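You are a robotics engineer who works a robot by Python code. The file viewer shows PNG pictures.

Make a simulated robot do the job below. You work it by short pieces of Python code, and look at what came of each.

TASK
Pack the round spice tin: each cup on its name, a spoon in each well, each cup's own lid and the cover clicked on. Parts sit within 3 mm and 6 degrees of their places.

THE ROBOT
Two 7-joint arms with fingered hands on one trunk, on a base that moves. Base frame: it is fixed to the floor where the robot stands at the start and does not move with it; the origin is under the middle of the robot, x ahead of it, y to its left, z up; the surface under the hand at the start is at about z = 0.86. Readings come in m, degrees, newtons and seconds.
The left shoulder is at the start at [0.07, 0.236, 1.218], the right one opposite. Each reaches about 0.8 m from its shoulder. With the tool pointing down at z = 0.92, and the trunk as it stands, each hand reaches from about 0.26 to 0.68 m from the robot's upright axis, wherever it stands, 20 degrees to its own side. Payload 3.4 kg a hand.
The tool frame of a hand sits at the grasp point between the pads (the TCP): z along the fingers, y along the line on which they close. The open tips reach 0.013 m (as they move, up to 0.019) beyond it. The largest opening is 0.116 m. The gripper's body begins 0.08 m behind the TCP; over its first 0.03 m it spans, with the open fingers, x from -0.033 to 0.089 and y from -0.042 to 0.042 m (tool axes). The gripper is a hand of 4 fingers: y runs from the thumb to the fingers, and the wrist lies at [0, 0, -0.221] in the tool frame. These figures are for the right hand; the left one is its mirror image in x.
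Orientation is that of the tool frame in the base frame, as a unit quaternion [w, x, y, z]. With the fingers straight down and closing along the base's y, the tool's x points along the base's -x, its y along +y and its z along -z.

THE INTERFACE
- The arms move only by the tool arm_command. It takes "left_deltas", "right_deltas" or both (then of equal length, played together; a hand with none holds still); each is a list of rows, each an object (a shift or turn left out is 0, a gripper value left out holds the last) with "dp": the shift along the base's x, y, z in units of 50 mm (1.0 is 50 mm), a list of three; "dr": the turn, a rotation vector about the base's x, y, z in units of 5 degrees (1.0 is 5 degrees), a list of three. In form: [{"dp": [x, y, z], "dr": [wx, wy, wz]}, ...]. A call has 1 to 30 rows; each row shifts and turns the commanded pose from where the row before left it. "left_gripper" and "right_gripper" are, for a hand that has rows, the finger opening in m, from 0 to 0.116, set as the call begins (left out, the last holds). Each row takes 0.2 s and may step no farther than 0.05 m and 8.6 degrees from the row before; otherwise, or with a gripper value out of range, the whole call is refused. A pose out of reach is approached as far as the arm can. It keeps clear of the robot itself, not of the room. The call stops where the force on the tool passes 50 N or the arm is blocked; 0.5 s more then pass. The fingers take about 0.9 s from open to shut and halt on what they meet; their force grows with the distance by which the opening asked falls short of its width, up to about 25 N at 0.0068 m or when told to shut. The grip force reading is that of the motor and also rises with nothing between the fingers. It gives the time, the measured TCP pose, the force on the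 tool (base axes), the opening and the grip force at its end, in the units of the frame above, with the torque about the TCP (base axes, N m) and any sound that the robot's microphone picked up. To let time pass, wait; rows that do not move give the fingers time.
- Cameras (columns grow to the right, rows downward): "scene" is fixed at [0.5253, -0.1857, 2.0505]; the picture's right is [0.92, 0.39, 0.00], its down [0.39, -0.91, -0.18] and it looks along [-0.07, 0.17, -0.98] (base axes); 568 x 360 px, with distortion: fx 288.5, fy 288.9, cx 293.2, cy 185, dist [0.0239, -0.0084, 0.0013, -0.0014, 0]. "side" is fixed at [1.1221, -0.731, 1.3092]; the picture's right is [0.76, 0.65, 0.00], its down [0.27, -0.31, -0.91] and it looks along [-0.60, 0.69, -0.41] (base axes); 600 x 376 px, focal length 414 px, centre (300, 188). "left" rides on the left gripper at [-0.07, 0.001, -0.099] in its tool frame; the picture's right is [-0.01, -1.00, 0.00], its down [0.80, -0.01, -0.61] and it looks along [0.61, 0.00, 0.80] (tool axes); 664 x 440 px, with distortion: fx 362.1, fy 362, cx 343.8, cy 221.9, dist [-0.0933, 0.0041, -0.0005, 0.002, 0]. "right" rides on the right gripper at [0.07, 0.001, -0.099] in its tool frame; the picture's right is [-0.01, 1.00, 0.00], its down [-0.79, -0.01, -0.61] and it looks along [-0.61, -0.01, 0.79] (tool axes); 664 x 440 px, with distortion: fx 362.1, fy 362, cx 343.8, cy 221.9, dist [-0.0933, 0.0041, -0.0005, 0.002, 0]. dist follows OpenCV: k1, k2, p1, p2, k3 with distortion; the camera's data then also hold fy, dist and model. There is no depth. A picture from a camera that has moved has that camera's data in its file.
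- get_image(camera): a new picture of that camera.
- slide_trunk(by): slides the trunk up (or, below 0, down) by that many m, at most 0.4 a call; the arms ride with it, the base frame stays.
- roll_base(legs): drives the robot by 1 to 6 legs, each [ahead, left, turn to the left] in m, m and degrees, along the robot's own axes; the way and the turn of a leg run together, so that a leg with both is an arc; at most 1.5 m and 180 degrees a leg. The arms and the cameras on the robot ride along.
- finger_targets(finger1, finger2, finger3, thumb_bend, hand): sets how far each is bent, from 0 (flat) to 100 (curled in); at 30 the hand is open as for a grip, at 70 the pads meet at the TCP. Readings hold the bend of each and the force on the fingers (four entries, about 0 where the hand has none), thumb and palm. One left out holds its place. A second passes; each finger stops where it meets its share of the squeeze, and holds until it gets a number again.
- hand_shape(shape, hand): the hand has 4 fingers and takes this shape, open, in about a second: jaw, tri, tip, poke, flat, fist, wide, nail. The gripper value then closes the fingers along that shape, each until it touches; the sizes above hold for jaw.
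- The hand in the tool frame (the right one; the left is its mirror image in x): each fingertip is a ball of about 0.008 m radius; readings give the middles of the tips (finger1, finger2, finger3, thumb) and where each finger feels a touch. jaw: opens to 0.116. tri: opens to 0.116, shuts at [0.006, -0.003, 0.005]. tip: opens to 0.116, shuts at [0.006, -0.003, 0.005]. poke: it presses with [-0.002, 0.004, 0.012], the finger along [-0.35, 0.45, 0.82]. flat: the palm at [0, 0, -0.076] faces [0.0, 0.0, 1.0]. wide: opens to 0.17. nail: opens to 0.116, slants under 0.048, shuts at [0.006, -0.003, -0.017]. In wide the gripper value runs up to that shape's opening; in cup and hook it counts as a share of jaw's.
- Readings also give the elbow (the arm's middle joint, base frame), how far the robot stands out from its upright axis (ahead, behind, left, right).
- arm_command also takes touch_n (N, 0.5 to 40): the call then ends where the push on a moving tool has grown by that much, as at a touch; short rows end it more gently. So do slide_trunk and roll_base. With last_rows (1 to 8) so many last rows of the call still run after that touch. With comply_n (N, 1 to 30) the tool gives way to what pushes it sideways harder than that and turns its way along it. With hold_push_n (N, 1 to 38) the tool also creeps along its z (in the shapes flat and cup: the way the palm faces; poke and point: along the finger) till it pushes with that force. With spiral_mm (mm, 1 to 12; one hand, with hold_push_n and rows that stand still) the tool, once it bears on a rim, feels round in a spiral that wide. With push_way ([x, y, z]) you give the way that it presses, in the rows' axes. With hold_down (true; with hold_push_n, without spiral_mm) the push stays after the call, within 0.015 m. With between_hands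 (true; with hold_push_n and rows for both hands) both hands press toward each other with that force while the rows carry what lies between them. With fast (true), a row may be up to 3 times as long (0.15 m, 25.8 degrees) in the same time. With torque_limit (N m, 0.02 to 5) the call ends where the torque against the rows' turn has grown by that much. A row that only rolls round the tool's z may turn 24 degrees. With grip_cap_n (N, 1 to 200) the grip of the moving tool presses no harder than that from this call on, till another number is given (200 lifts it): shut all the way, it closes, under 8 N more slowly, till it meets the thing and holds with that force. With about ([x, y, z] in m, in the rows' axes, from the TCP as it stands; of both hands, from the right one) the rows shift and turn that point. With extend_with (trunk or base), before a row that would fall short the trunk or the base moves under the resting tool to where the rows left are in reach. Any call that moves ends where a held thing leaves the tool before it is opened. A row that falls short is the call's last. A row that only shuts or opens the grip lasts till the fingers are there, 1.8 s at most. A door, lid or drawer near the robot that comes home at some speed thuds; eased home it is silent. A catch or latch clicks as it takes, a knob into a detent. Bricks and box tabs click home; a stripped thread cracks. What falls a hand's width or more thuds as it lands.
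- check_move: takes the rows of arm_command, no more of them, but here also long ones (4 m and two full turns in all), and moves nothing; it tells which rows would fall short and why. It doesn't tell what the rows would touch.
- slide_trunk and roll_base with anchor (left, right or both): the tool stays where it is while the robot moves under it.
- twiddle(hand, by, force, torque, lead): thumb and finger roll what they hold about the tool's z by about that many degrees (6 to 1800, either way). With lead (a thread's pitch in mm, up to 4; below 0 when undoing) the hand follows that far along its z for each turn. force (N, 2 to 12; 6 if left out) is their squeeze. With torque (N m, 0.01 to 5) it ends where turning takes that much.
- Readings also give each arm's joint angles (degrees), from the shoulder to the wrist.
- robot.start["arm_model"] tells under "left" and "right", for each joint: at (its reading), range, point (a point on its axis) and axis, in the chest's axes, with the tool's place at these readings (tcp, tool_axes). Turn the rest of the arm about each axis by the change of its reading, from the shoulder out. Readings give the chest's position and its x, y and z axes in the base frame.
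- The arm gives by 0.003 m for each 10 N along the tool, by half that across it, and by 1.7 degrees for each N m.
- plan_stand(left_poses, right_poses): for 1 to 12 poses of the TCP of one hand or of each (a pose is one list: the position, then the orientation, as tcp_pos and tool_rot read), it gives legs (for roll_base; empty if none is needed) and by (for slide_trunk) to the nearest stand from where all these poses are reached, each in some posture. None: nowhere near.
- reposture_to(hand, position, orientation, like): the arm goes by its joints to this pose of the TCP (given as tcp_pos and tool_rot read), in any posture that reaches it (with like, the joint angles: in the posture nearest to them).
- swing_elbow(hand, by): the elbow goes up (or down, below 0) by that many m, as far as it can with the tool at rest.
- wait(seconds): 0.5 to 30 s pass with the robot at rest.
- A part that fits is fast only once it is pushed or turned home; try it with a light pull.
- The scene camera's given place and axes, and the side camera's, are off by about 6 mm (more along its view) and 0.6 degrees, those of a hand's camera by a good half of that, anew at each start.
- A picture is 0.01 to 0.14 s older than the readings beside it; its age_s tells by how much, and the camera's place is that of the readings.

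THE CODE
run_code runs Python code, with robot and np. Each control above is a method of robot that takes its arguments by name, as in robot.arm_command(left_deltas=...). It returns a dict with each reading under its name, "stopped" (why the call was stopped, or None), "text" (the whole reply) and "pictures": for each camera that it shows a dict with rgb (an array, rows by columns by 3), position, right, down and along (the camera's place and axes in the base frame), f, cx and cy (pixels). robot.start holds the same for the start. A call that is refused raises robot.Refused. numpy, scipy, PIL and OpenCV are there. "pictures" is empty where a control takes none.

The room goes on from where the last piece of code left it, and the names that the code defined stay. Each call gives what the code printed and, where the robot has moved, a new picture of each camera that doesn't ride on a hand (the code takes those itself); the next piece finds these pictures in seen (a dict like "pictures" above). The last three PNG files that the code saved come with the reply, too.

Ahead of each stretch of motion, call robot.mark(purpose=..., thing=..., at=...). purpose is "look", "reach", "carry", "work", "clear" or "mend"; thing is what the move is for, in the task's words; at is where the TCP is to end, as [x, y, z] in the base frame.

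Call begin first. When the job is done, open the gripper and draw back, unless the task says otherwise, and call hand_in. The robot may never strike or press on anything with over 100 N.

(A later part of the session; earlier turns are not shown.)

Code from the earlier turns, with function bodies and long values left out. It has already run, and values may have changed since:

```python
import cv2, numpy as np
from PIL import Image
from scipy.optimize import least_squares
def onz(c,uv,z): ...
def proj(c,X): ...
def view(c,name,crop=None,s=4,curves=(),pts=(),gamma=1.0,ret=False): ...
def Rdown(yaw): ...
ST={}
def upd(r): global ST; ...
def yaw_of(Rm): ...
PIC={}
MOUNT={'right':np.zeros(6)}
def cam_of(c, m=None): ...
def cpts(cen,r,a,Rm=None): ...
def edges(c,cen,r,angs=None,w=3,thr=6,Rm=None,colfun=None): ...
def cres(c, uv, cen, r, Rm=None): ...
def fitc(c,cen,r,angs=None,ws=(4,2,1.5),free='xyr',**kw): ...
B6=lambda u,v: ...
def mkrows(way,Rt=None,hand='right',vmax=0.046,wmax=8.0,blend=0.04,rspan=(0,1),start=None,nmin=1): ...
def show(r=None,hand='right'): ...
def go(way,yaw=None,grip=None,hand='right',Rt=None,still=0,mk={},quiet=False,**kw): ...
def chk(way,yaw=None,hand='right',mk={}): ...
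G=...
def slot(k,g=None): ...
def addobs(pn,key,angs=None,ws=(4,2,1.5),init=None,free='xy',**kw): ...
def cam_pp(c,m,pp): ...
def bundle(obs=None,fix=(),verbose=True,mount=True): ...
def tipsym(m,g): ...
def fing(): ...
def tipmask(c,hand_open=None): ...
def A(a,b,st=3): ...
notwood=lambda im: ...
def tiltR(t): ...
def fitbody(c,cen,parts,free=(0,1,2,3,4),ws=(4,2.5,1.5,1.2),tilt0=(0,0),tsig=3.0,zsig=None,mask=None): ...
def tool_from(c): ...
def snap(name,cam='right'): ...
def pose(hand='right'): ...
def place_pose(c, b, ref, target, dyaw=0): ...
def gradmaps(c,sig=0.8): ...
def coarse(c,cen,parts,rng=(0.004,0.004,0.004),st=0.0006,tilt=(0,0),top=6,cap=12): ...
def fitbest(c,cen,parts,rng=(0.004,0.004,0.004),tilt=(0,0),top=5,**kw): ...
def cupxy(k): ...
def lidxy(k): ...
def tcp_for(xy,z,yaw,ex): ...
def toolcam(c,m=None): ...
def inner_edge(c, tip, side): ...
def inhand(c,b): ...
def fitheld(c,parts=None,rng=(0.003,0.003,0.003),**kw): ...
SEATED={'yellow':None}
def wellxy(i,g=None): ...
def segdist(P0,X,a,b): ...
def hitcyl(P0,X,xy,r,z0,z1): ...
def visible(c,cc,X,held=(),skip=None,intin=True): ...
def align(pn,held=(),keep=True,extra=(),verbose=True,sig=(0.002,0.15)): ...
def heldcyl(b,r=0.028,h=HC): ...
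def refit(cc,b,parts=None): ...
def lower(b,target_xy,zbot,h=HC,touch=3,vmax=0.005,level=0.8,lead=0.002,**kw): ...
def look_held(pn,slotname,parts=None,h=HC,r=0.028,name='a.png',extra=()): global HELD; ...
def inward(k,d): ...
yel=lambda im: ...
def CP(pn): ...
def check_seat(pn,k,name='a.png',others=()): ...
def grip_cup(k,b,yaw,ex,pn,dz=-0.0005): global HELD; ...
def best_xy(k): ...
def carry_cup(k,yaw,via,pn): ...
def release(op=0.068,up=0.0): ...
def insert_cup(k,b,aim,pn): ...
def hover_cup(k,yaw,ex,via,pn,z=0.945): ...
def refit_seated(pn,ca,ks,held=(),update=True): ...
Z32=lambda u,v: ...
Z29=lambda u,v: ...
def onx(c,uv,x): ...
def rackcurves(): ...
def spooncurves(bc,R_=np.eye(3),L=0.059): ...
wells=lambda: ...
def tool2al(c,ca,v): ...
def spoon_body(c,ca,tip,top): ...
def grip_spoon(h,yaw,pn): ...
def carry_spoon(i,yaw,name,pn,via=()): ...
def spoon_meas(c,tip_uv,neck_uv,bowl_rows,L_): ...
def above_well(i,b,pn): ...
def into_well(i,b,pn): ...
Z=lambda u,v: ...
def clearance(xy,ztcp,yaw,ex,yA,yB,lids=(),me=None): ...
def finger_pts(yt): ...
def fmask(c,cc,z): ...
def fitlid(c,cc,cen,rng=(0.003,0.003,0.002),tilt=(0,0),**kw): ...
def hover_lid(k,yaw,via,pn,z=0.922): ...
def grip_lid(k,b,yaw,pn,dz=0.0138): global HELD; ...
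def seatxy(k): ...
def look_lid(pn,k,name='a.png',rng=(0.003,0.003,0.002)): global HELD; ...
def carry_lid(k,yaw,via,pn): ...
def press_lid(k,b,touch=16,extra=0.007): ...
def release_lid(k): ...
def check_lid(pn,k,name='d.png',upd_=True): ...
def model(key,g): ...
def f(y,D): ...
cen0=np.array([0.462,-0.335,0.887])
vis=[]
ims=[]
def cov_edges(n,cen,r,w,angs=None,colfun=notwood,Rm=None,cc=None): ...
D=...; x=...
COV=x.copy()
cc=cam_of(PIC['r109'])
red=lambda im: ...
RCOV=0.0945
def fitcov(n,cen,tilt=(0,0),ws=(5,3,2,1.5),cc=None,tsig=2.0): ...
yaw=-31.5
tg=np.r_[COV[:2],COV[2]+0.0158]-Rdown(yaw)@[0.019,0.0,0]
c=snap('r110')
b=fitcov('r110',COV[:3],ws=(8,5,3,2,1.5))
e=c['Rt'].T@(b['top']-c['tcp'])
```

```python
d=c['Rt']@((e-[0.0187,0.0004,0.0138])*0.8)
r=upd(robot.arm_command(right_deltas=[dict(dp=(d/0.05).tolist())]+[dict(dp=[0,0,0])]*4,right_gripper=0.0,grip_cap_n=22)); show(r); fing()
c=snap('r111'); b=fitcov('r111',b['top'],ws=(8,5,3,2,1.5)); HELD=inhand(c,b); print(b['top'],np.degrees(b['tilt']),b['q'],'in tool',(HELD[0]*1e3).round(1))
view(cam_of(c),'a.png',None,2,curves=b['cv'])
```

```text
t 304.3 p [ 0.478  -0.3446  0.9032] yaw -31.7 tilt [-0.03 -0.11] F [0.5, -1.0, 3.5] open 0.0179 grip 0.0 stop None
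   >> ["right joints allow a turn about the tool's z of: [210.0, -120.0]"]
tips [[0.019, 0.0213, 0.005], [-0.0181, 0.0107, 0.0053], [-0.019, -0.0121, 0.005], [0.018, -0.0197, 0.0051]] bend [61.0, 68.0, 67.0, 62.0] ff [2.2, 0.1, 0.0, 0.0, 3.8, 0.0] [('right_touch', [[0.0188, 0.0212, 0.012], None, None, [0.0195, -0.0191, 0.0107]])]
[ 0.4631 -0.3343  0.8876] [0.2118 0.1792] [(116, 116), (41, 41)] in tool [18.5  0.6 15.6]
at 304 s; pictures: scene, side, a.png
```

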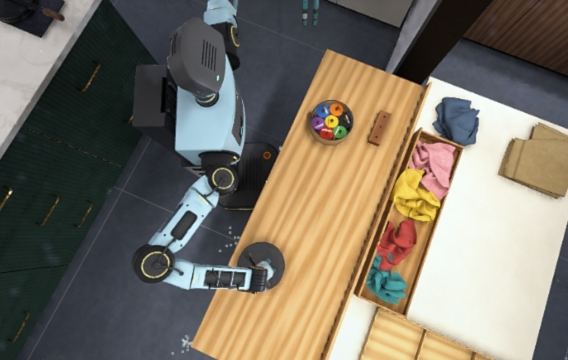

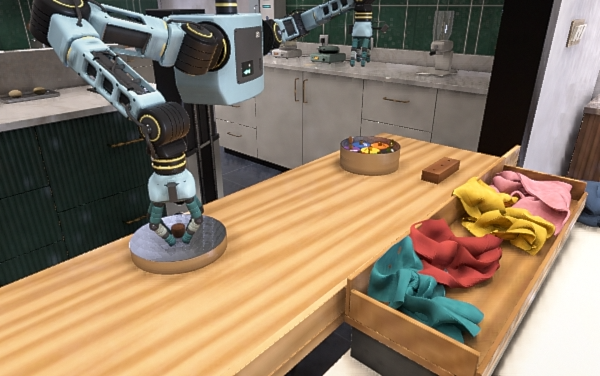

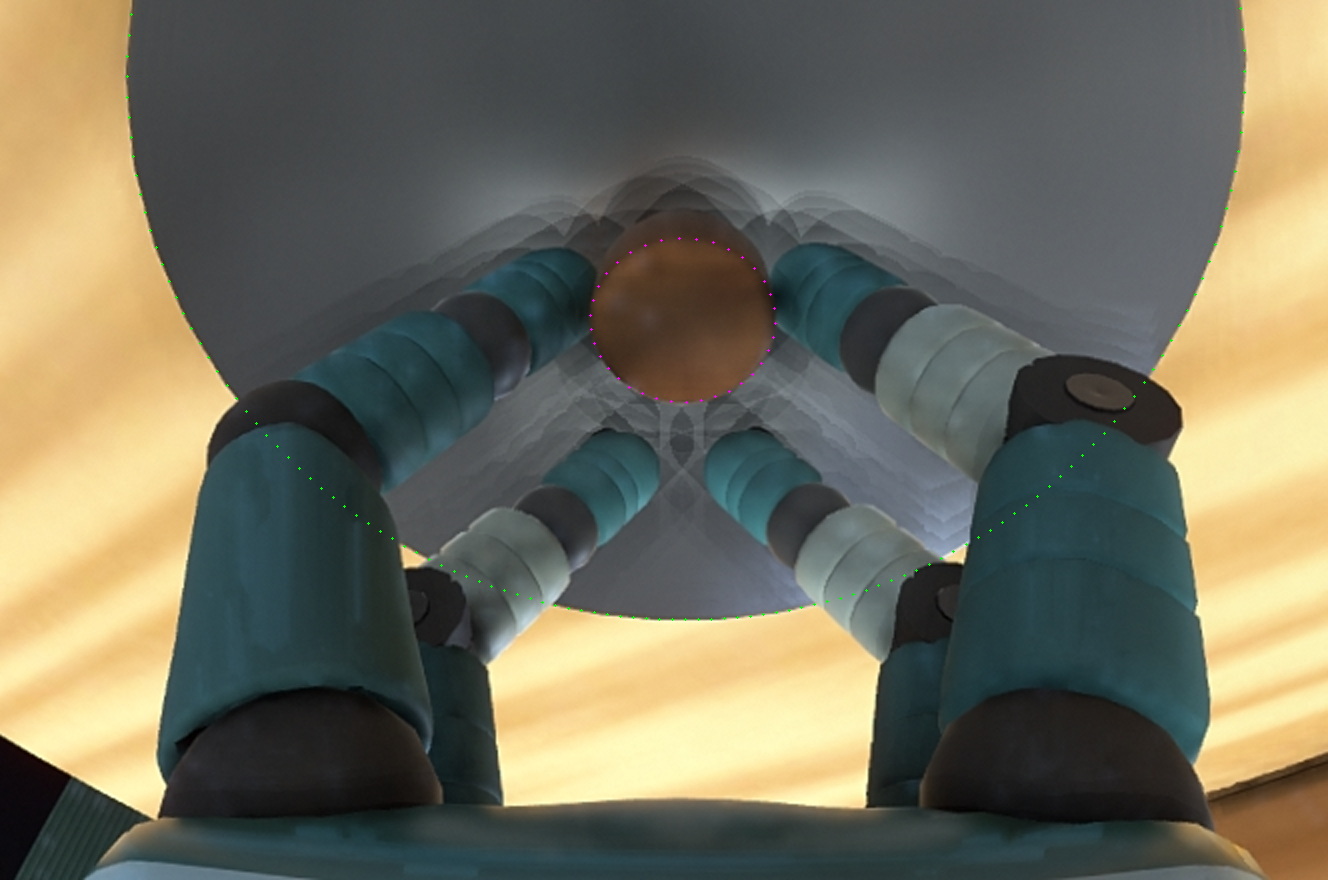

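```python
r=robot.get_image(camera='right'); print(r['text'][:1500])
c=snap('r112'); view(cam_of(c),'a.png',(170,60,520,300),3,gamma=0.8)
```

```text
taken
at 304 s; pictures: a.png
```

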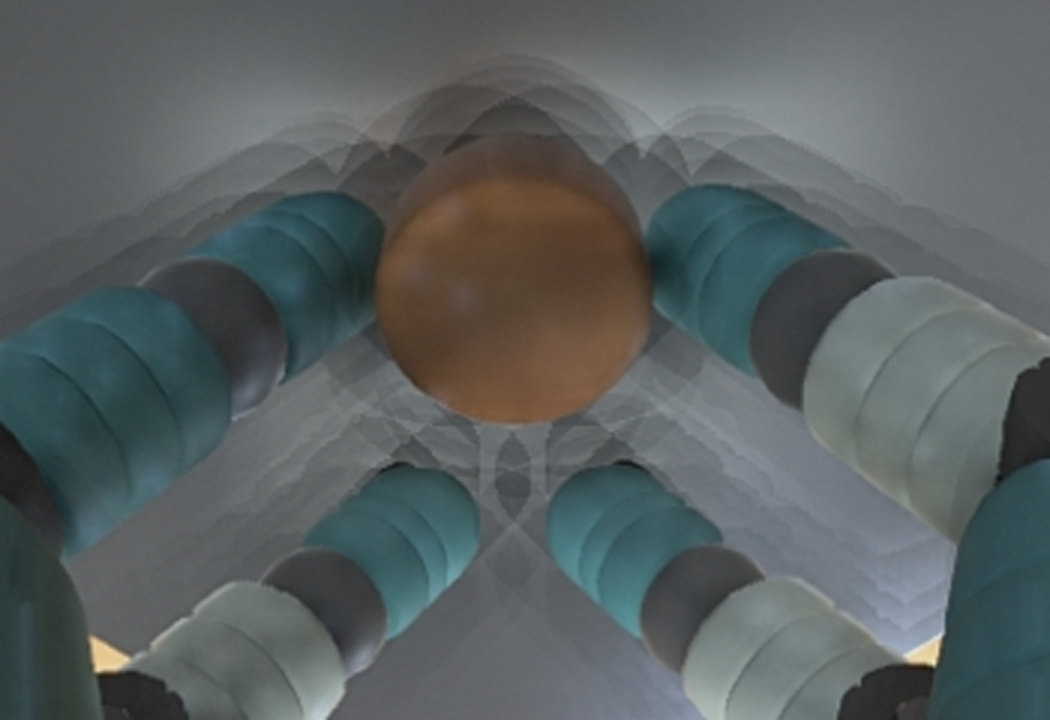

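```python
r=upd(robot.arm_command(right_deltas=[dict(dp=[0,0,0.0009/0.05])]+[dict(dp=[0,0,0])]*3,right_gripper=0.0,grip_cap_n=22)); show(r); fing()
c=snap('r113'); b=fitcov('r113',b['top'],ws=(8,5,3,2,1.5)); HELD=inhand(c,b); print(b['top'],np.degrees(b['tilt']),b['q'],'in tool',(HELD[0]*1e3).round(1))
view(cam_of(c),'a.png',None,2,curves=b['cv'])
```

```text
t 305.3 p [ 0.4778 -0.3451  0.9009] yaw -31.8 tilt [0.25 0.05] F [1.1, -0.2, -1.6] open 0.0158 grip 21.7 stop None
   >> ["right joints allow a turn about the tool's z of: [210.0, -120.0]"]
tips [[0.0195, 0.0199, 0.004], [-0.0187, 0.004, 0.0034], [-0.0191, -0.0063, 0.0036], [0.0179, -0.0174, 0.004]] bend [62.0, 72.0, 71.0, 62.0] ff [22.1, 0.1, 0.1, 0.1, 20.1, 0.1] [('right_touch', [[0.0183, 0.0159, 0.0046], None, None, [0.0176, -0.0138, 0.0028]])]
[ 0.4625 -0.3342  0.8885] [0.1797 0.2251] [(109, 109), (37, 41)] in tool [18.2  1.5 14.8]
at 305 s; pictures: scene, side, a.png
```

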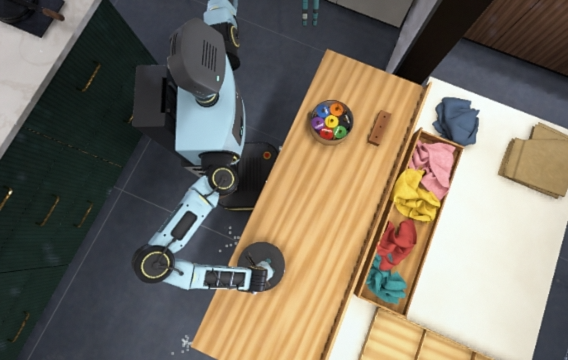

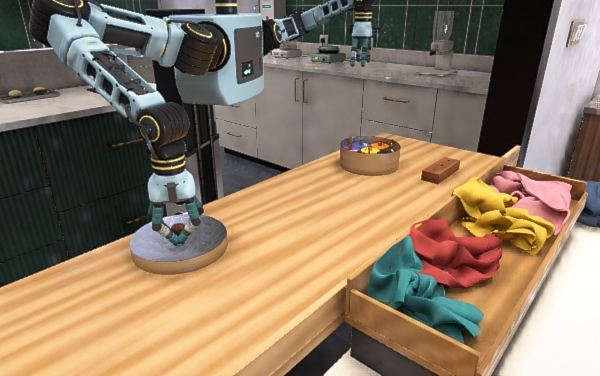

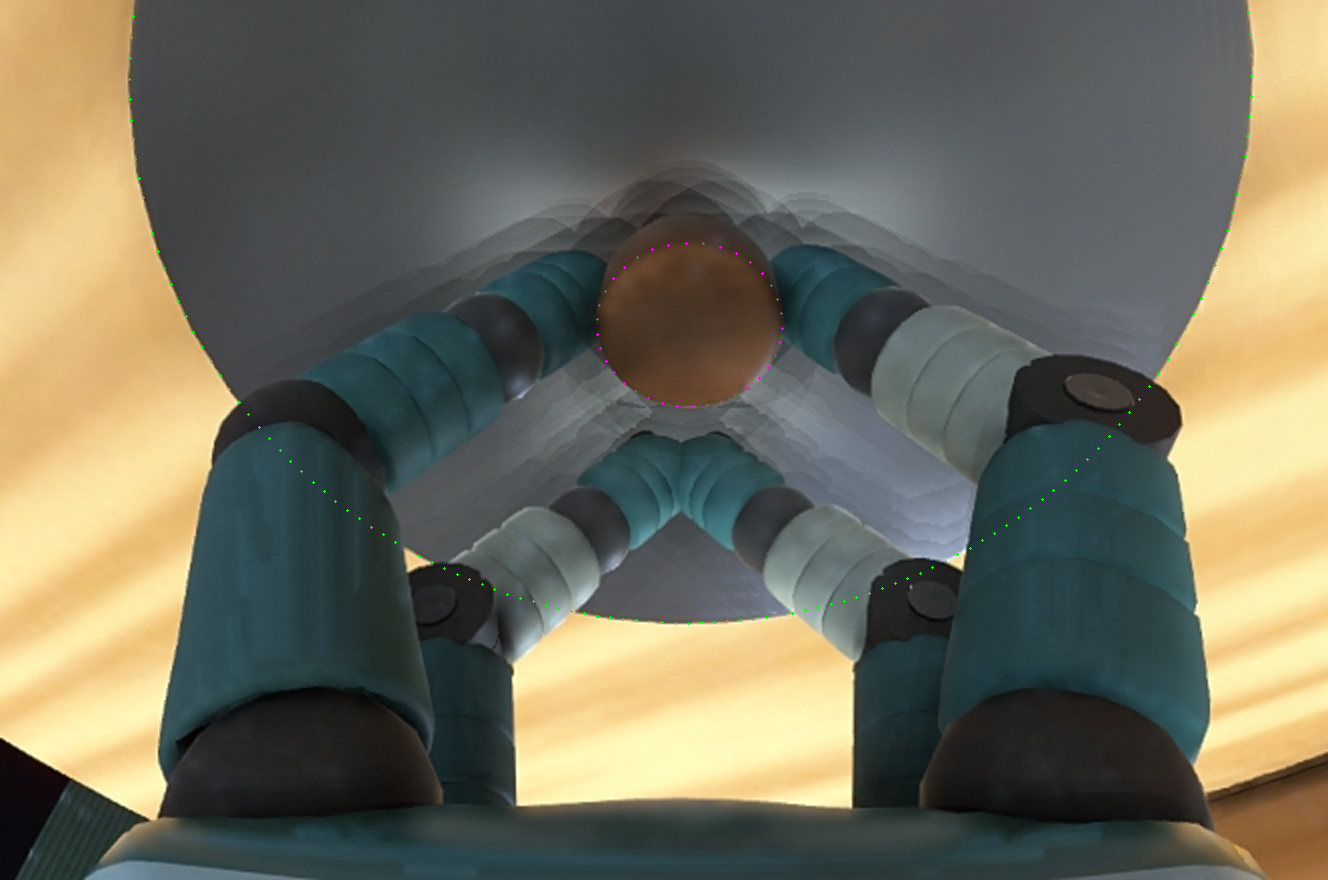

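```python
p,Rt=pose(); tin=slot('yellow'); yaw=-31.6
tg=np.r_[tin,0.98]-Rdown(yaw)@HELD[0]
robot.mark(purpose='carry',thing='the cover',at=[tg[0],tg[1],0.958])
way=[[p[0],p[1],0.945],[0.55,-0.12,1.0],[tg[0]+0.005,tg[1]-0.05,1.003],tg]; mk=dict(blend=0.08,vmax=0.034)
rows=mkrows(way,Rdown(yaw),**mk); t=robot.check_move(right_deltas=rows[:30])['text']; print(len(rows),t[:200]); assert t.startswith('every row')
go(way,yaw,mk=mk); fing(); print(ST['right_joint angles'],ST['right_moment'])
c=snap('r114'); b=fitcov('r114',c['tcp']+c['Rt']@HELD[0],ws=(10,6,3,2,1.5)); HELD=inhand(c,b); print(b['top'],np.degrees(b['tilt']),b['q'],'in tool',(HELD[0]*1e3).round(1))
view(cam_of(c),'a.png',None,2,curves=b['cv']+rackcurves())
```

```text
23 every row is in reach
right fingertips at the last pose, as now bent (base frame): [[0.509, 0.341, 0.99], [0.533, 0.308, 0.991], [0.528, 0.299, 0.99], [0.49, 0.308, 0.99]]
t 311.1 p [0.5131 0.3142 0.9956] yaw -31.7 tilt [ 0.19 -0.17] F [-0.2, 0.8, -2.3] open 0.0151 grip 22.1 stop None
   >> ["right joints allow a turn about the tool's z of: [140.0, -200.0]"]
tips [[0.0195, 0.0199, 0.004], [-0.0187, 0.004, 0.0034], [-0.0191, -0.0063, 0.0036], [0.0179, -0.0165, 0.0046]] bend [62.0, 72.0, 71.0, 63.0] ff [22.8, 0.0, 0.0, 0.0, 20.7, 0.0] [('right_touch', [[0.0185, 0.016, 0.0036], None, None, [0.0178, -0.013, 0.0031]])]
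[79.8, 2.0, -76.9, 74.4, 76.3, -99.3, 36.1] [0.01, -0.03, 0.0]
[0.4994 0.3241 0.9828] [-0.3448  0.1286] [(112, 112), (42, 42)] in tool [17.3  1.8 14.5]
at 311 s; pictures: scene, side, a.png
```

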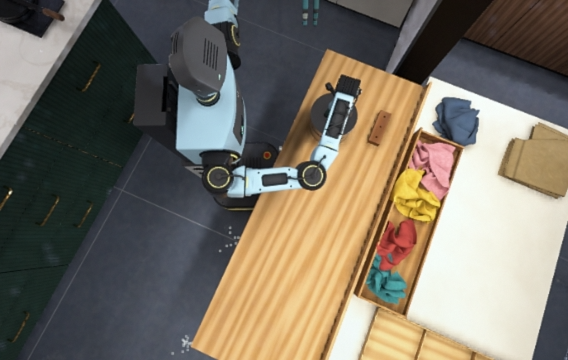

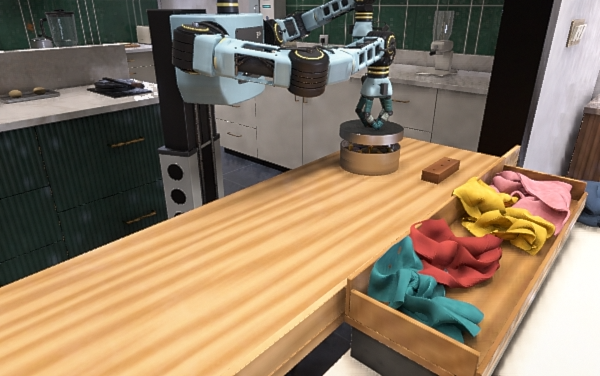

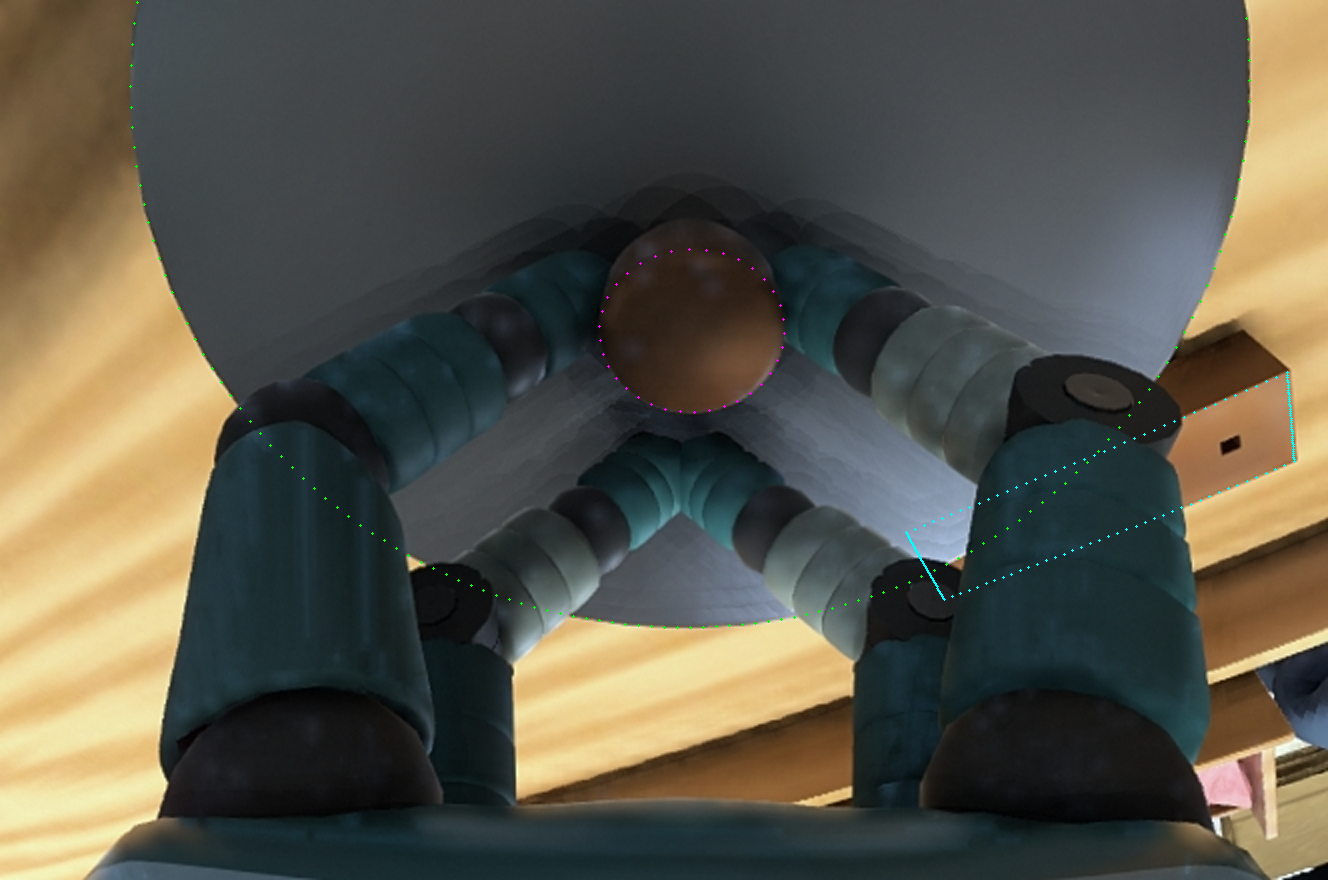

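```python
from scipy.ndimage import gaussian_filter, binary_erosion
S0=dict(SEATED); REF={}
for pn,ys,held in (('r102',None,[((0.5,0.3251),0.028,0.9495,0.9525)]),('r107','lid',[]),('r106','lid',[])):
    SEATED['yellow']=ys
    REF[pn],_=align(pn,held,extra=[('slid',j) for j in SEATED if SEATED[j]=='lid'],keep=False)
SEATED.update(S0)
def grid(x0,x1,y0,y1,z,st):
    X,Y=np.meshgrid(np.arange(x0,x1,st),np.arange(y0,y1,st),indexing='ij'); return np.c_[X.ravel(),Y.ravel(),np.full(X.size,z)],X.shape
def samp(cc,img,P,sh):
    u=proj(cc,P).astype(np.float32); return cv2.remap(img,u[:,0].reshape(sh),u[:,1].reshape(sh),cv2.INTER_LINEAR,borderValue=0)
def okmask(c,cc,P,sh,cover=None,tin=True,wood=True):
    rgb=c['rgb'].astype(np.float32); m=((rgb[...,0]>rgb[...,2]*1.25+5)&(rgb[...,0]>60))
    if not wood: m=m|((rgb.max(2)<70)&(rgb[...,0]>=rgb[...,2]))
    m[392:]=False; m=binary_erosion(m,iterations=3) if wood else np.ones_like(m)&(np.arange(440)<392)[:,None]
    m[:3]=False; m[:,:3]=False; m[:,-3:]=False
    ok=samp(cc,m.astype(np.float32),P,sh).ravel()>0.99; P0=cc['position']
    d=(P-P0); ok&=(d@cc['along']/np.linalg.norm(d,axis=1))>np.cos(np.radians(52))
    for t in c['tips']:
        f=finger_pts(abs(t[1])); s=np.sign(t[1]); W=c['tcp']+np.c_[np.full(len(f),t[0]),s*f[:,0],f[:,1]]@c['Rt'].T
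        dn=d/np.linalg.norm(d,axis=1,keepdims=True); P1=cam_of(c)['position']
        for w_,r_ in zip(W,f[:,2]): ok&=np.linalg.norm(np.cross(w_-P1,dn),axis=1)>r_+0.002
    ok&=~hitcyl(P0,P,slot('yellow'),0.094,0.85,G['ztin']+0.003)
    if cover is not None: ok&=~hitcyl(P0,P,cover[:2],RCOV+0.002,cover[2]-0.028,cover[2])
    return ok.reshape(sh)
def bp(I,m,s1,s2):
    m=m.astype(np.float32); g=lambda a,s:gaussian_filter(a*m,s)/np.maximum(gaussian_filter(m,s),1e-3); return g(I,s1)-g(I,s2)
def locate(pn,cover,refs=('r102','r107'),show_=None,sig=(0.0012,0.08)):
    c=PIC[pn]; L=lambda c:np.log(c['rgb'].astype(np.float32)[...,1]+8); Lc=L(c); c0=cam_of(c); pat=[]
    for rn in refs:
        for nm,gr,s1,s2,wood in (('table',grid(0.38,0.79,0.0,0.30,0.8605,0.001),1.2,7,True),('rack',grid(0.6725,0.7315,0.40,0.4725,0.89,0.0005),1.0,8,False)):
            P,sh=gr; m=okmask(c,c0,P,sh,cover,wood=wood)&okmask(PIC[rn],REF[rn],P,sh,wood=wood)
            if m.sum()<300: continue
            R_=bp(samp(REF[rn],L(PIC[rn]),P,sh),m,s1,s2); me=binary_erosion(m,iterations=2)
            pat.append((rn,nm,P,sh,m,me,R_,s1,s2))
    def res(y,split=False):
        cc=cam_pp(c,MOUNT['right'],y); o=[]
        for rn,nm,P,sh,m,me,R_,s1,s2 in pat:
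            I=bp(samp(cc,Lc,P,sh),m,s1,s2); a=I[me]; b_=R_[me]; a=a/a.std(); b_=b_/b_.std()
            o.append((I,(a-b_)) if split else (a-b_)*np.sqrt((150 if nm=='table' else 100)/len(a))*4)
        if split: return o
        return np.concatenate(o+[y[:3]/sig[0],np.degrees(y[3:])/sig[1]])
    y=np.zeros(6); st=np.array([1e-4]*3+[3e-4]*3)
    for it in range(6):
        r0=res(y); J=np.stack([(res(y+st[i]*np.eye(6)[i])-res(y-st[i]*np.eye(6)[i]))/(2*st[i]) for i in range(6)],1)
        dy=-np.linalg.lstsq(J,r0,rcond=None)[0]; y=y+dy
        if np.abs(dy[:3]).max()<2e-5: break
    o=res(y,True); cc=cam_pp(c,MOUNT['right'],y)
    print(pn,refs,'mm',(y[:3]*1e3).round(2),'deg',np.degrees(y[3:]).round(2),[(p[1],int(p[5].sum()),round(float(e.std()),2)) for p,(I,e) in zip(pat,o)])
    if show_:
        ims=[np.hstack([np.clip(128+40*X/X[p[5]].std(),0,255)*p[4] for X in (I,p[6])]).astype(np.uint8) for p,(I,e) in zip(pat,o)]
        W=max(i.shape[1] for i in ims); Image.fromarray(np.vstack([np.pad(i,((0,4),(0,W-i.shape[1]))) for i in ims])).save(show_)
    return cc
for refs in (('r102',),('r107',),('r102','r107')):
    ca=locate('r114',b['top'],refs,show_='a.png'); T,M=tool2al(PIC['r114'],ca,HELD[0]); print('   cover err mm',((T[:2]-tin)*1e3).round(2),T[2].round(4))
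# self test on a picture with the tin in view
ca=locate('r107',None,('r102',)); print('   test',((ca['position']-REF['r107']['position'])*1e3).round(2),((tool2al(PIC['r107'],ca,HELD[0])[0]-tool2al(PIC['r107'],REF['r107'],HELD[0])[0])*1e3).round(2))
```

```text
r102 align mm [ 0.96 -0.21 -0.05] deg [ 0.05 -0.1  -0.05] [('tin', 72, 72, -0.15), ('yellow', 45, 47, 0.17), ('purple', 63, 72, 0.24), ('blue', 22, 24, 0.48), ('orange', 68, 69, 0.08), ('black', 43, 44, 0.01), ('green', 17, 18, 0.4), ('red', 38, 40, 0.36)]
r107 align mm [ 0.13 -0.31  0.63] deg [ 0.04 -0.02  0.02] [('tin', 87, 87, -0.09), ('yellow', 34, 65, 0.59), ('purple', 26, 28, 0.06), ('orange', 19, 19, -0.36), ('black', 62, 85, 0.3), ('green', 66, 68, -0.02), ('red', 71, 92, 0.27)]
r106 align mm [-0.09  0.08  0.18] deg [-0.18 -0.08  0.11] [('tin', 84, 88, -0.24), ('yellow', 42, 77, 0.58), ('purple', 77, 83, 0.07), ('blue', 35, 35, 0.1), ('orange', 65, 77, -0.14), ('black', 19, 28, -0.47), ('green', 30, 33, 0.29), ('red', 28, 37, 0.44)]
r114 ('r102',) mm [ 1.1  -0.2  -1.28] deg [ 0.02 -0.14 -0.06] [('table', 19920, 0.32), ('rack', 7343, 0.08)]
   cover err mm [ 1.21 -0.13] 0.9816
r114 ('r107',) mm [ 0.58 -0.01 -0.3 ] deg [-0.06 -0.02 -0.05] [('table', 25868, 0.5), ('rack', 8201, 0.13)]
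   cover err mm [ 0.46 -0.11] 0.9825
r114 ('r102', 'r107') mm [ 0.85  0.05 -0.81] deg [-0.04 -0.08 -0.07] [('table', 19920, 0.33), ('rack', 7343, 0.16), ('table', 25868, 0.5), ('rack', 8201, 0.19)]
   cover err mm [ 0.84 -0.02] 0.9821
r107 ('r102',) mm [-0.05 -0.78  1.61] deg [ 0.08  0.04 -0.02] [('table', 32871, 0.51), ('rack', 11019, 0.12)]
   test [-0.18 -0.47  0.98] [-0.32 -0.42  0.92]
at 311 s; pictures: a.png
```

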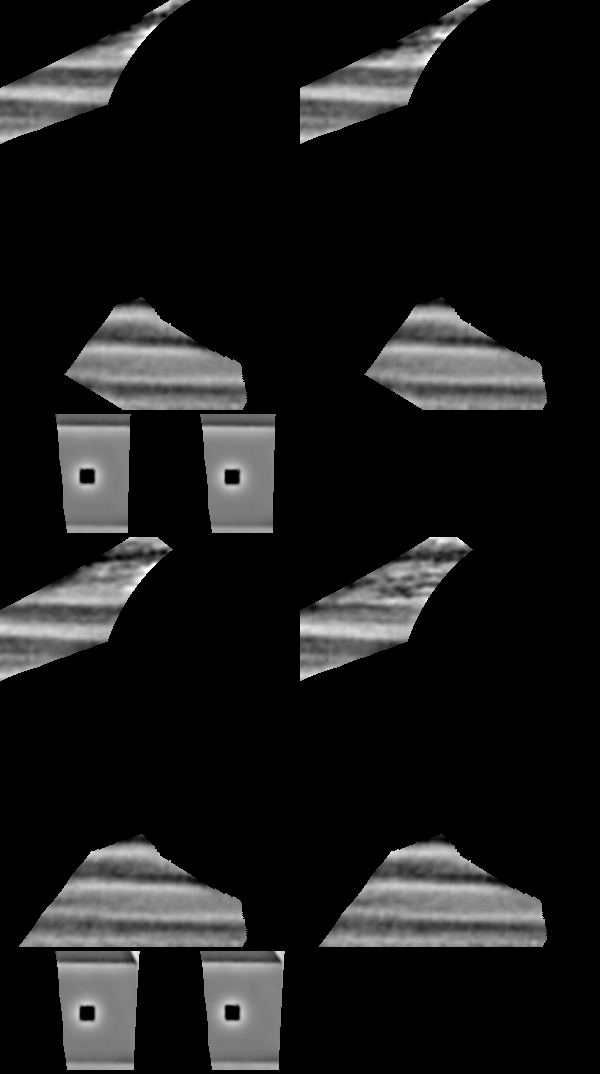

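```python
HCOV=0.0273
def look_cov(pn,refs=('r102',),name='a.png'):
    global HELD
    c=snap(pn); z=(c['Rt']@HELD[1])[:,2]; b=fitcov(pn,c['tcp']+c['Rt']@HELD[0],tilt=(-z[1],z[0]),ws=(8,5,3,2,1.5)); HELD=inhand(c,b)
    ca=locate(pn,b['top'],refs); T,M=tool2al(c,ca,HELD[0]); Rm=M@HELD[1]; z=Rm[:,2]; tl=np.array([-z[1],z[0]]); bot=T-HCOV*z
    print('cover top',T,'tilt',np.degrees(tl).round(2),b['q'],'skirt err mm',((bot[:2]-tin)*1e3).round(2),'over rim %.1f'%((bot[2]-G['ztin'])*1e3),'in tool',(HELD[0]*1e3).round(1),'FK err',((b['top'][:2]-tin)*1e3).round(1))
    view(cam_of(c),name,None,1.5,curves=b['cv']); return dict(top=T,R=tiltR(tl),tilt=tl,bot=bot)
b=look_cov('r115',('r102','r107'))
r=lower(b,tin,G['ztin']+0.003,h=HCOV,touch=2.5,level=0.9,lead=0.003); fing(); print(ST['right_moment'])
b=look_cov('r116',('r102','r106'))
sd=snap('s116','side'); view(sd,'b.png',(325,100,425,185),10)
```

```text
r115 ('r102', 'r107') mm [ 0.81  0.05 -0.8 ] deg [-0.04 -0.09 -0.07] [('table', 19919, 0.33), ('rack', 7343, 0.16), ('table', 25868, 0.5), ('rack', 8201, 0.19)]
cover top [0.5003 0.324  0.9821] tilt [-0.37  0.03] [(112, 112), (42, 42)] skirt err mm [ 0.79 -0.2 ] over rim 27.5 in tool [17.3  1.8 14.5] FK err [-0.2  0.1]
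shift [ -0.8   0.2 -24.5] tilt 0.38
t 313.0 p [0.5147 0.3147 0.968 ] yaw -31.7 tilt [ 0.19 -0.17] F [-0.4, 0.2, -2.8] open 0.0151 grip 21.8 stop None
   >> ["right joints allow a turn about the tool's z of: [140.0, -200.0]"]
tips [[0.0195, 0.0199, 0.004], [-0.0187, 0.004, 0.0034], [-0.0191, -0.0063, 0.0036], [0.0179, -0.0165, 0.0046]] bend [62.0, 72.0, 71.0, 63.0] ff [22.8, 0.0, 0.1, 0.0, 20.8, 0.0] [('right_touch', [[0.0185, 0.0162, 0.0044], None, None, [0.0178, -0.013, 0.0044]])]
[-0.05, -0.03, 0.01]
r116 ('r102', 'r106') mm [1.1  1.13 0.52] deg [-0.1  -0.11 -0.08] [('table', 28169, 0.33), ('rack', 8427, 0.12), ('table', 11822, 0.44), ('rack', 2927, 0.14)]
cover top [0.5006 0.3252 0.9558] tilt [-0.53  0.06] [(111, 111), (42, 42)] skirt err mm [1.12 0.9 ] over rim 1.2 in tool [17.2  1.8 14.5] FK err [-0.1  0.3]
at 313 s; pictures: scene, side, a.png, b.png
```

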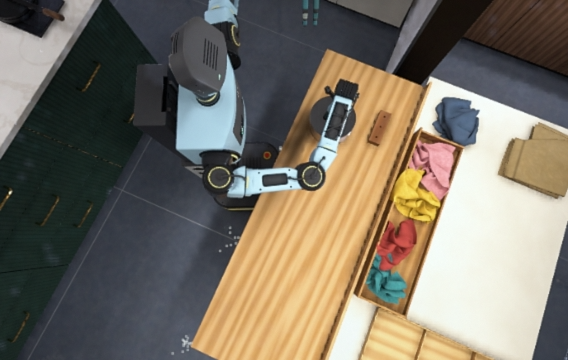

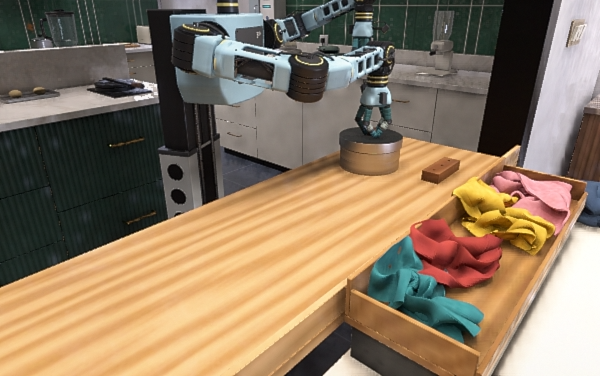

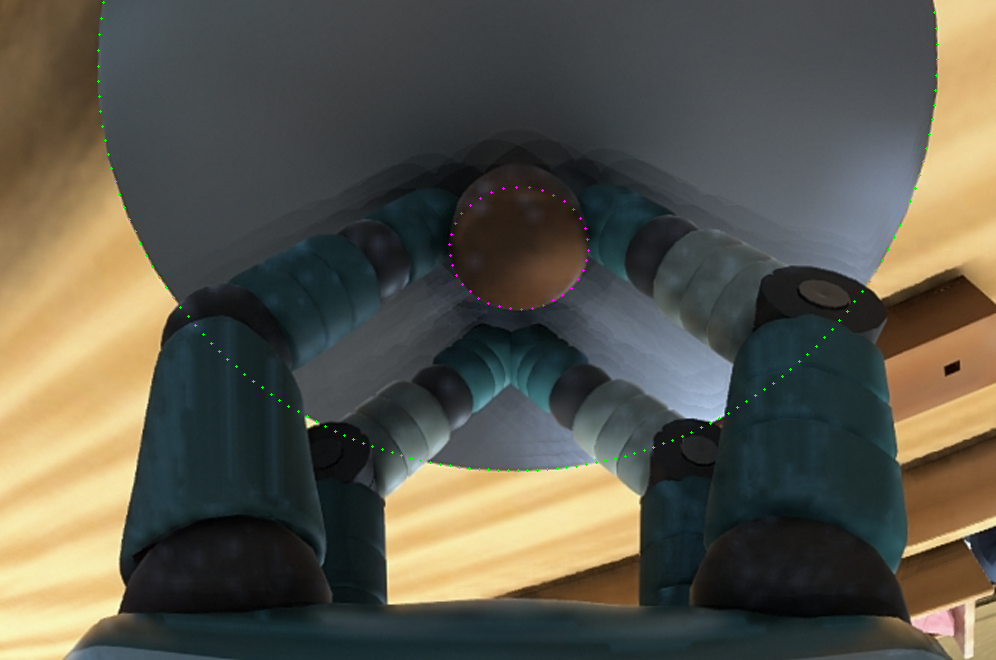

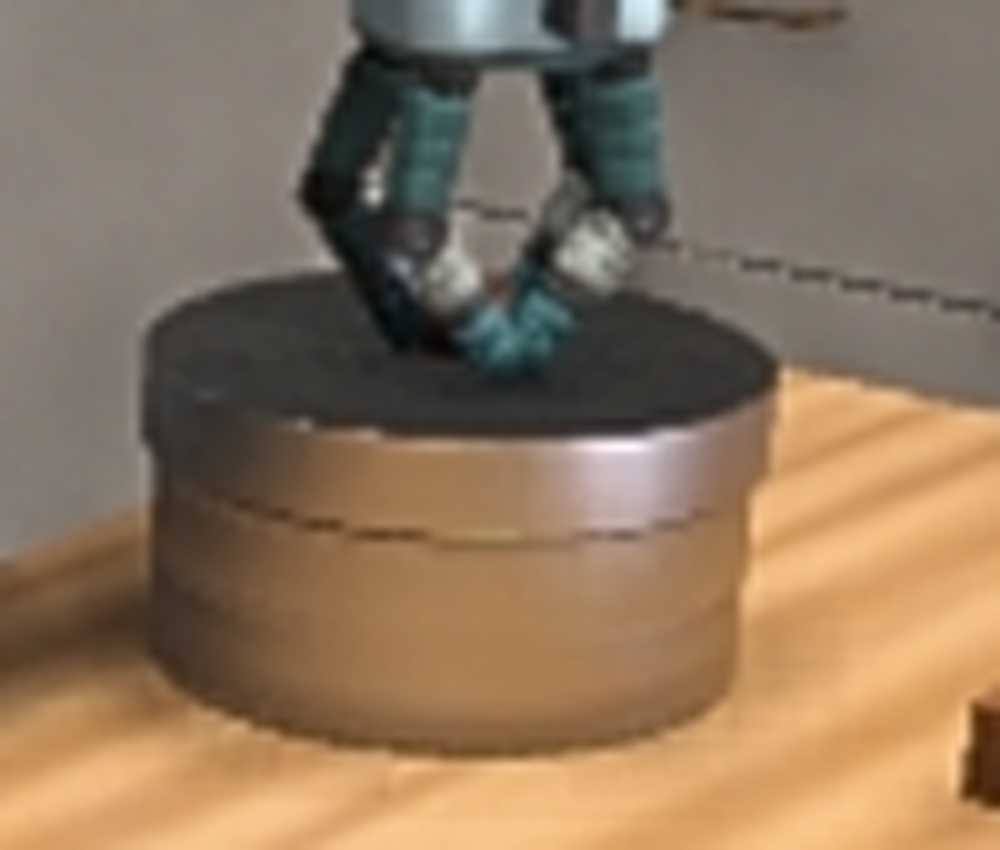

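```python
rows=[dict(dp=[-0.00095/0.05,-0.0008/0.05,0]),dict(dp=[0,0,-0.0008/0.05])]+[dict(dp=[0,0,-0.0018/0.05])]*9
r=upd(robot.arm_command(right_deltas=rows,touch_n=6)); show(r); print(ST['right_moment']); fing()
b=look_cov('r117',('r102','r106'))
sd=snap('s117','side'); view(sd,'b.png',(325,100,425,185),10)
```

```text
t 315.5 p [0.5134 0.3144 0.9603] yaw -31.8 tilt [0.17 0.19] F [0.1, -0.8, -0.9] open 0.0151 grip 22.6 stop stopped in row 10 (right hand): the force on the tool changed by as much as was asked; the commanded pose now lies on the row's line, as far along as the tool got
   >> ["right joints allow a turn about the tool's z of: [140.0, -200.0]", "stopped in row 10 (right hand): the force on the tool changed by as much as was asked; the commanded pose now lies on the row's line, as far along as the tool got"]
[0.03, -0.04, 0.0]
tips [[0.0195, 0.0199, 0.004], [-0.0187, 0.004, 0.0034], [-0.0191, -0.0063, 0.0036], [0.0179, -0.0165, 0.0046]] bend [62.0, 72.0, 71.0, 63.0] ff [25.4, 0.1, 0.0, 0.0, 20.9, 0.1] [('right_touch', [[0.019, 0.0158, 0.0051], None, None, [0.018, -0.0135, 0.0042]])]
r117 ('r102', 'r106') mm [0.94 1.32 0.39] deg [-0.09 -0.12 -0.21] [('table', 29371, 0.32), ('rack', 7739, 0.13), ('table', 14490, 0.42), ('rack', 3379, 0.14)]
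cover top [0.5006 0.3245 0.9468] tilt [0.07 0.11] [(111, 111), (42, 42)] skirt err mm [1.05 0.49] over rim -7.7 in tool [17.1  1.7 14.5] FK err [ 0.  -0.5]
at 315 s; pictures: scene, side, a.png, b.png
```

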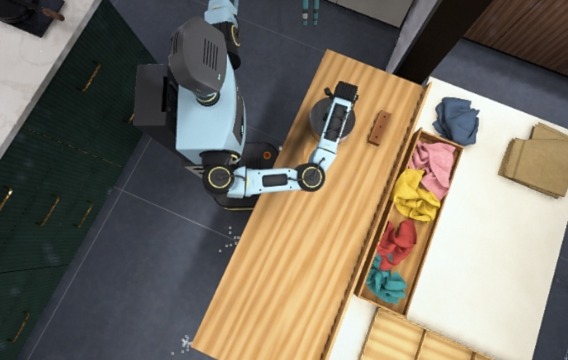

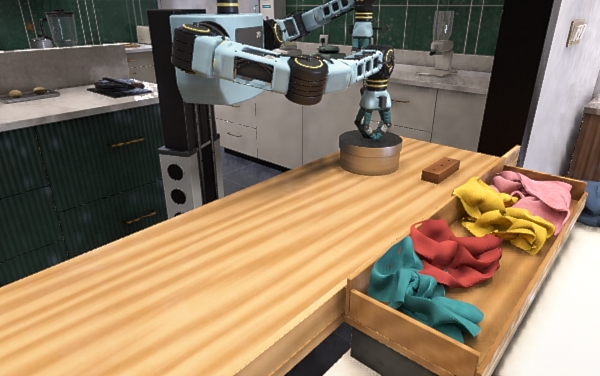

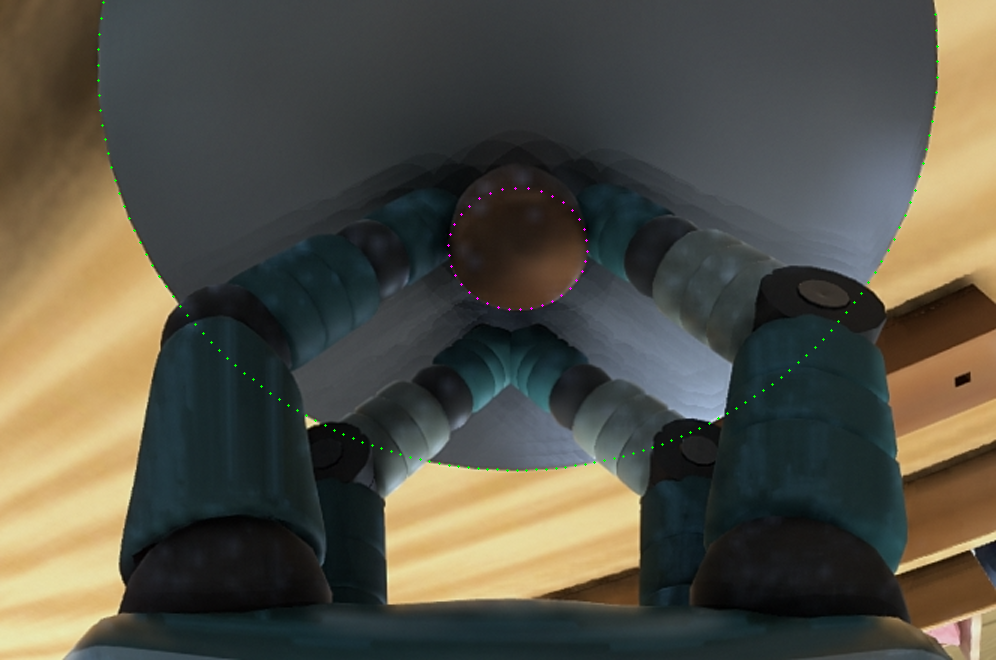

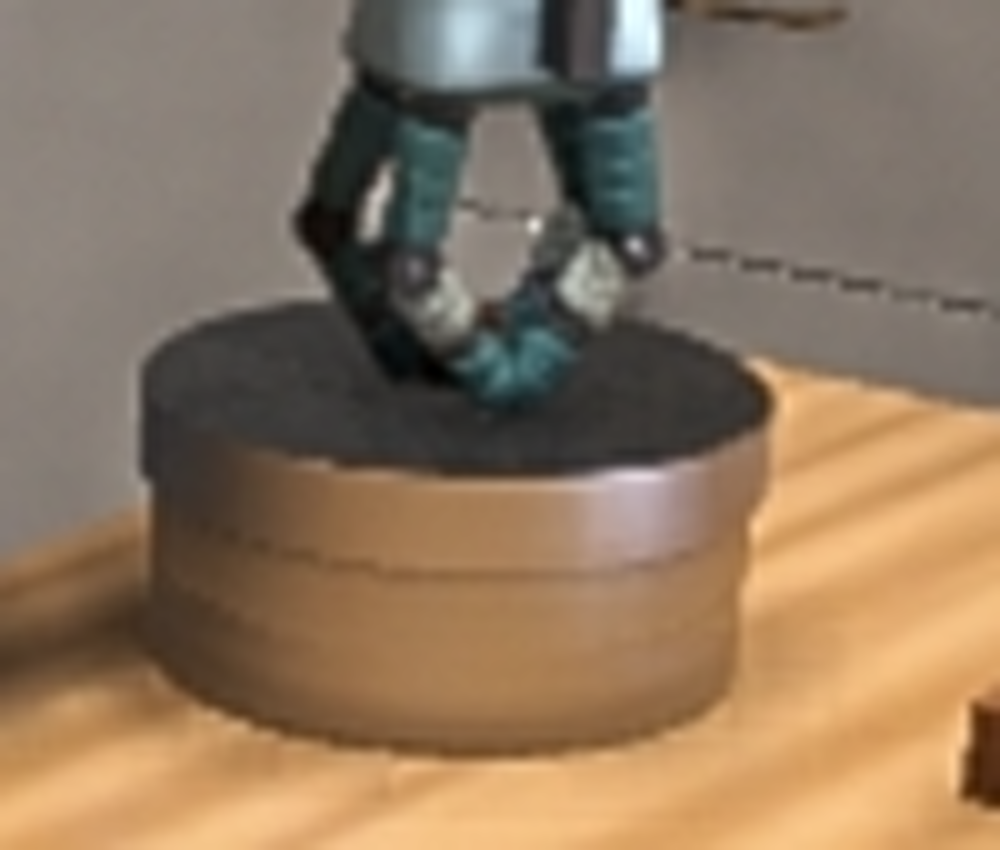

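```python
p,_=pose()
robot.mark(purpose='work',thing='the cover (press it home)',at=(p-[0,0,0.003]).tolist())
rows=[dict(dp=[-0.0003/0.05,-0.0003/0.05,-0.0015/0.05])]+[dict(dp=[0,0,-0.0017/0.05])]*9
r=upd(robot.arm_command(right_deltas=rows,touch_n=26)); show(r); print(ST['right_moment']); fing(); print(r.get('heard'))
b=look_cov('r118',('r102','r106'))
sd=snap('s118','side'); view(sd,'b.png',(325,100,425,185),10)
```

```text
t 317.8 p [0.5135 0.3147 0.959 ] yaw -31.9 tilt [0.13 0.44] F [0.7, -0.5, -0.8] open 0.0156 grip 22.4 stop stopped in row 9 (right hand): the force on the tool changed by as much as was asked; the commanded pose now lies on the row's line, as far along as the tool got
   >> ["right joints allow a turn about the tool's z of: [140.0, -200.0]", 'heard: snap', "stopped in row 9 (right hand): the force on the tool changed by as much as was asked; the commanded pose now lies on the row's line, as far along as the tool got"]
[0.01, -0.07, 0.03]
tips [[0.0195, 0.0199, 0.004], [-0.0187, 0.004, 0.0034], [-0.019, -0.0048, 0.0028], [0.0179, -0.0165, 0.0046]] bend [62.0, 72.0, 71.0, 63.0] ff [26.4, 0.0, 0.0, 0.1, 21.2, 0.1] [('right_touch', [[0.0187, 0.016, 0.0055], None, None, [0.0181, -0.0124, 0.0029]])]
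snap
r118 ('r102', 'r106') mm [1.96 0.52 0.93] deg [-0.18 -0.07 -0.19] [('table', 28974, 0.35), ('rack', 7616, 0.13), ('table', 15111, 0.43), ('rack', 3273, 0.13)]
cover top [0.5006 0.3248 0.9461] tilt [0.03 0.15] [(109, 109), (43, 43)] skirt err mm [1.03 0.83] over rim -8.5 in tool [17.1  1.7 14.4] FK err [-0.9  0.8]
at 318 s; pictures: scene, side, a.png, b.png
```

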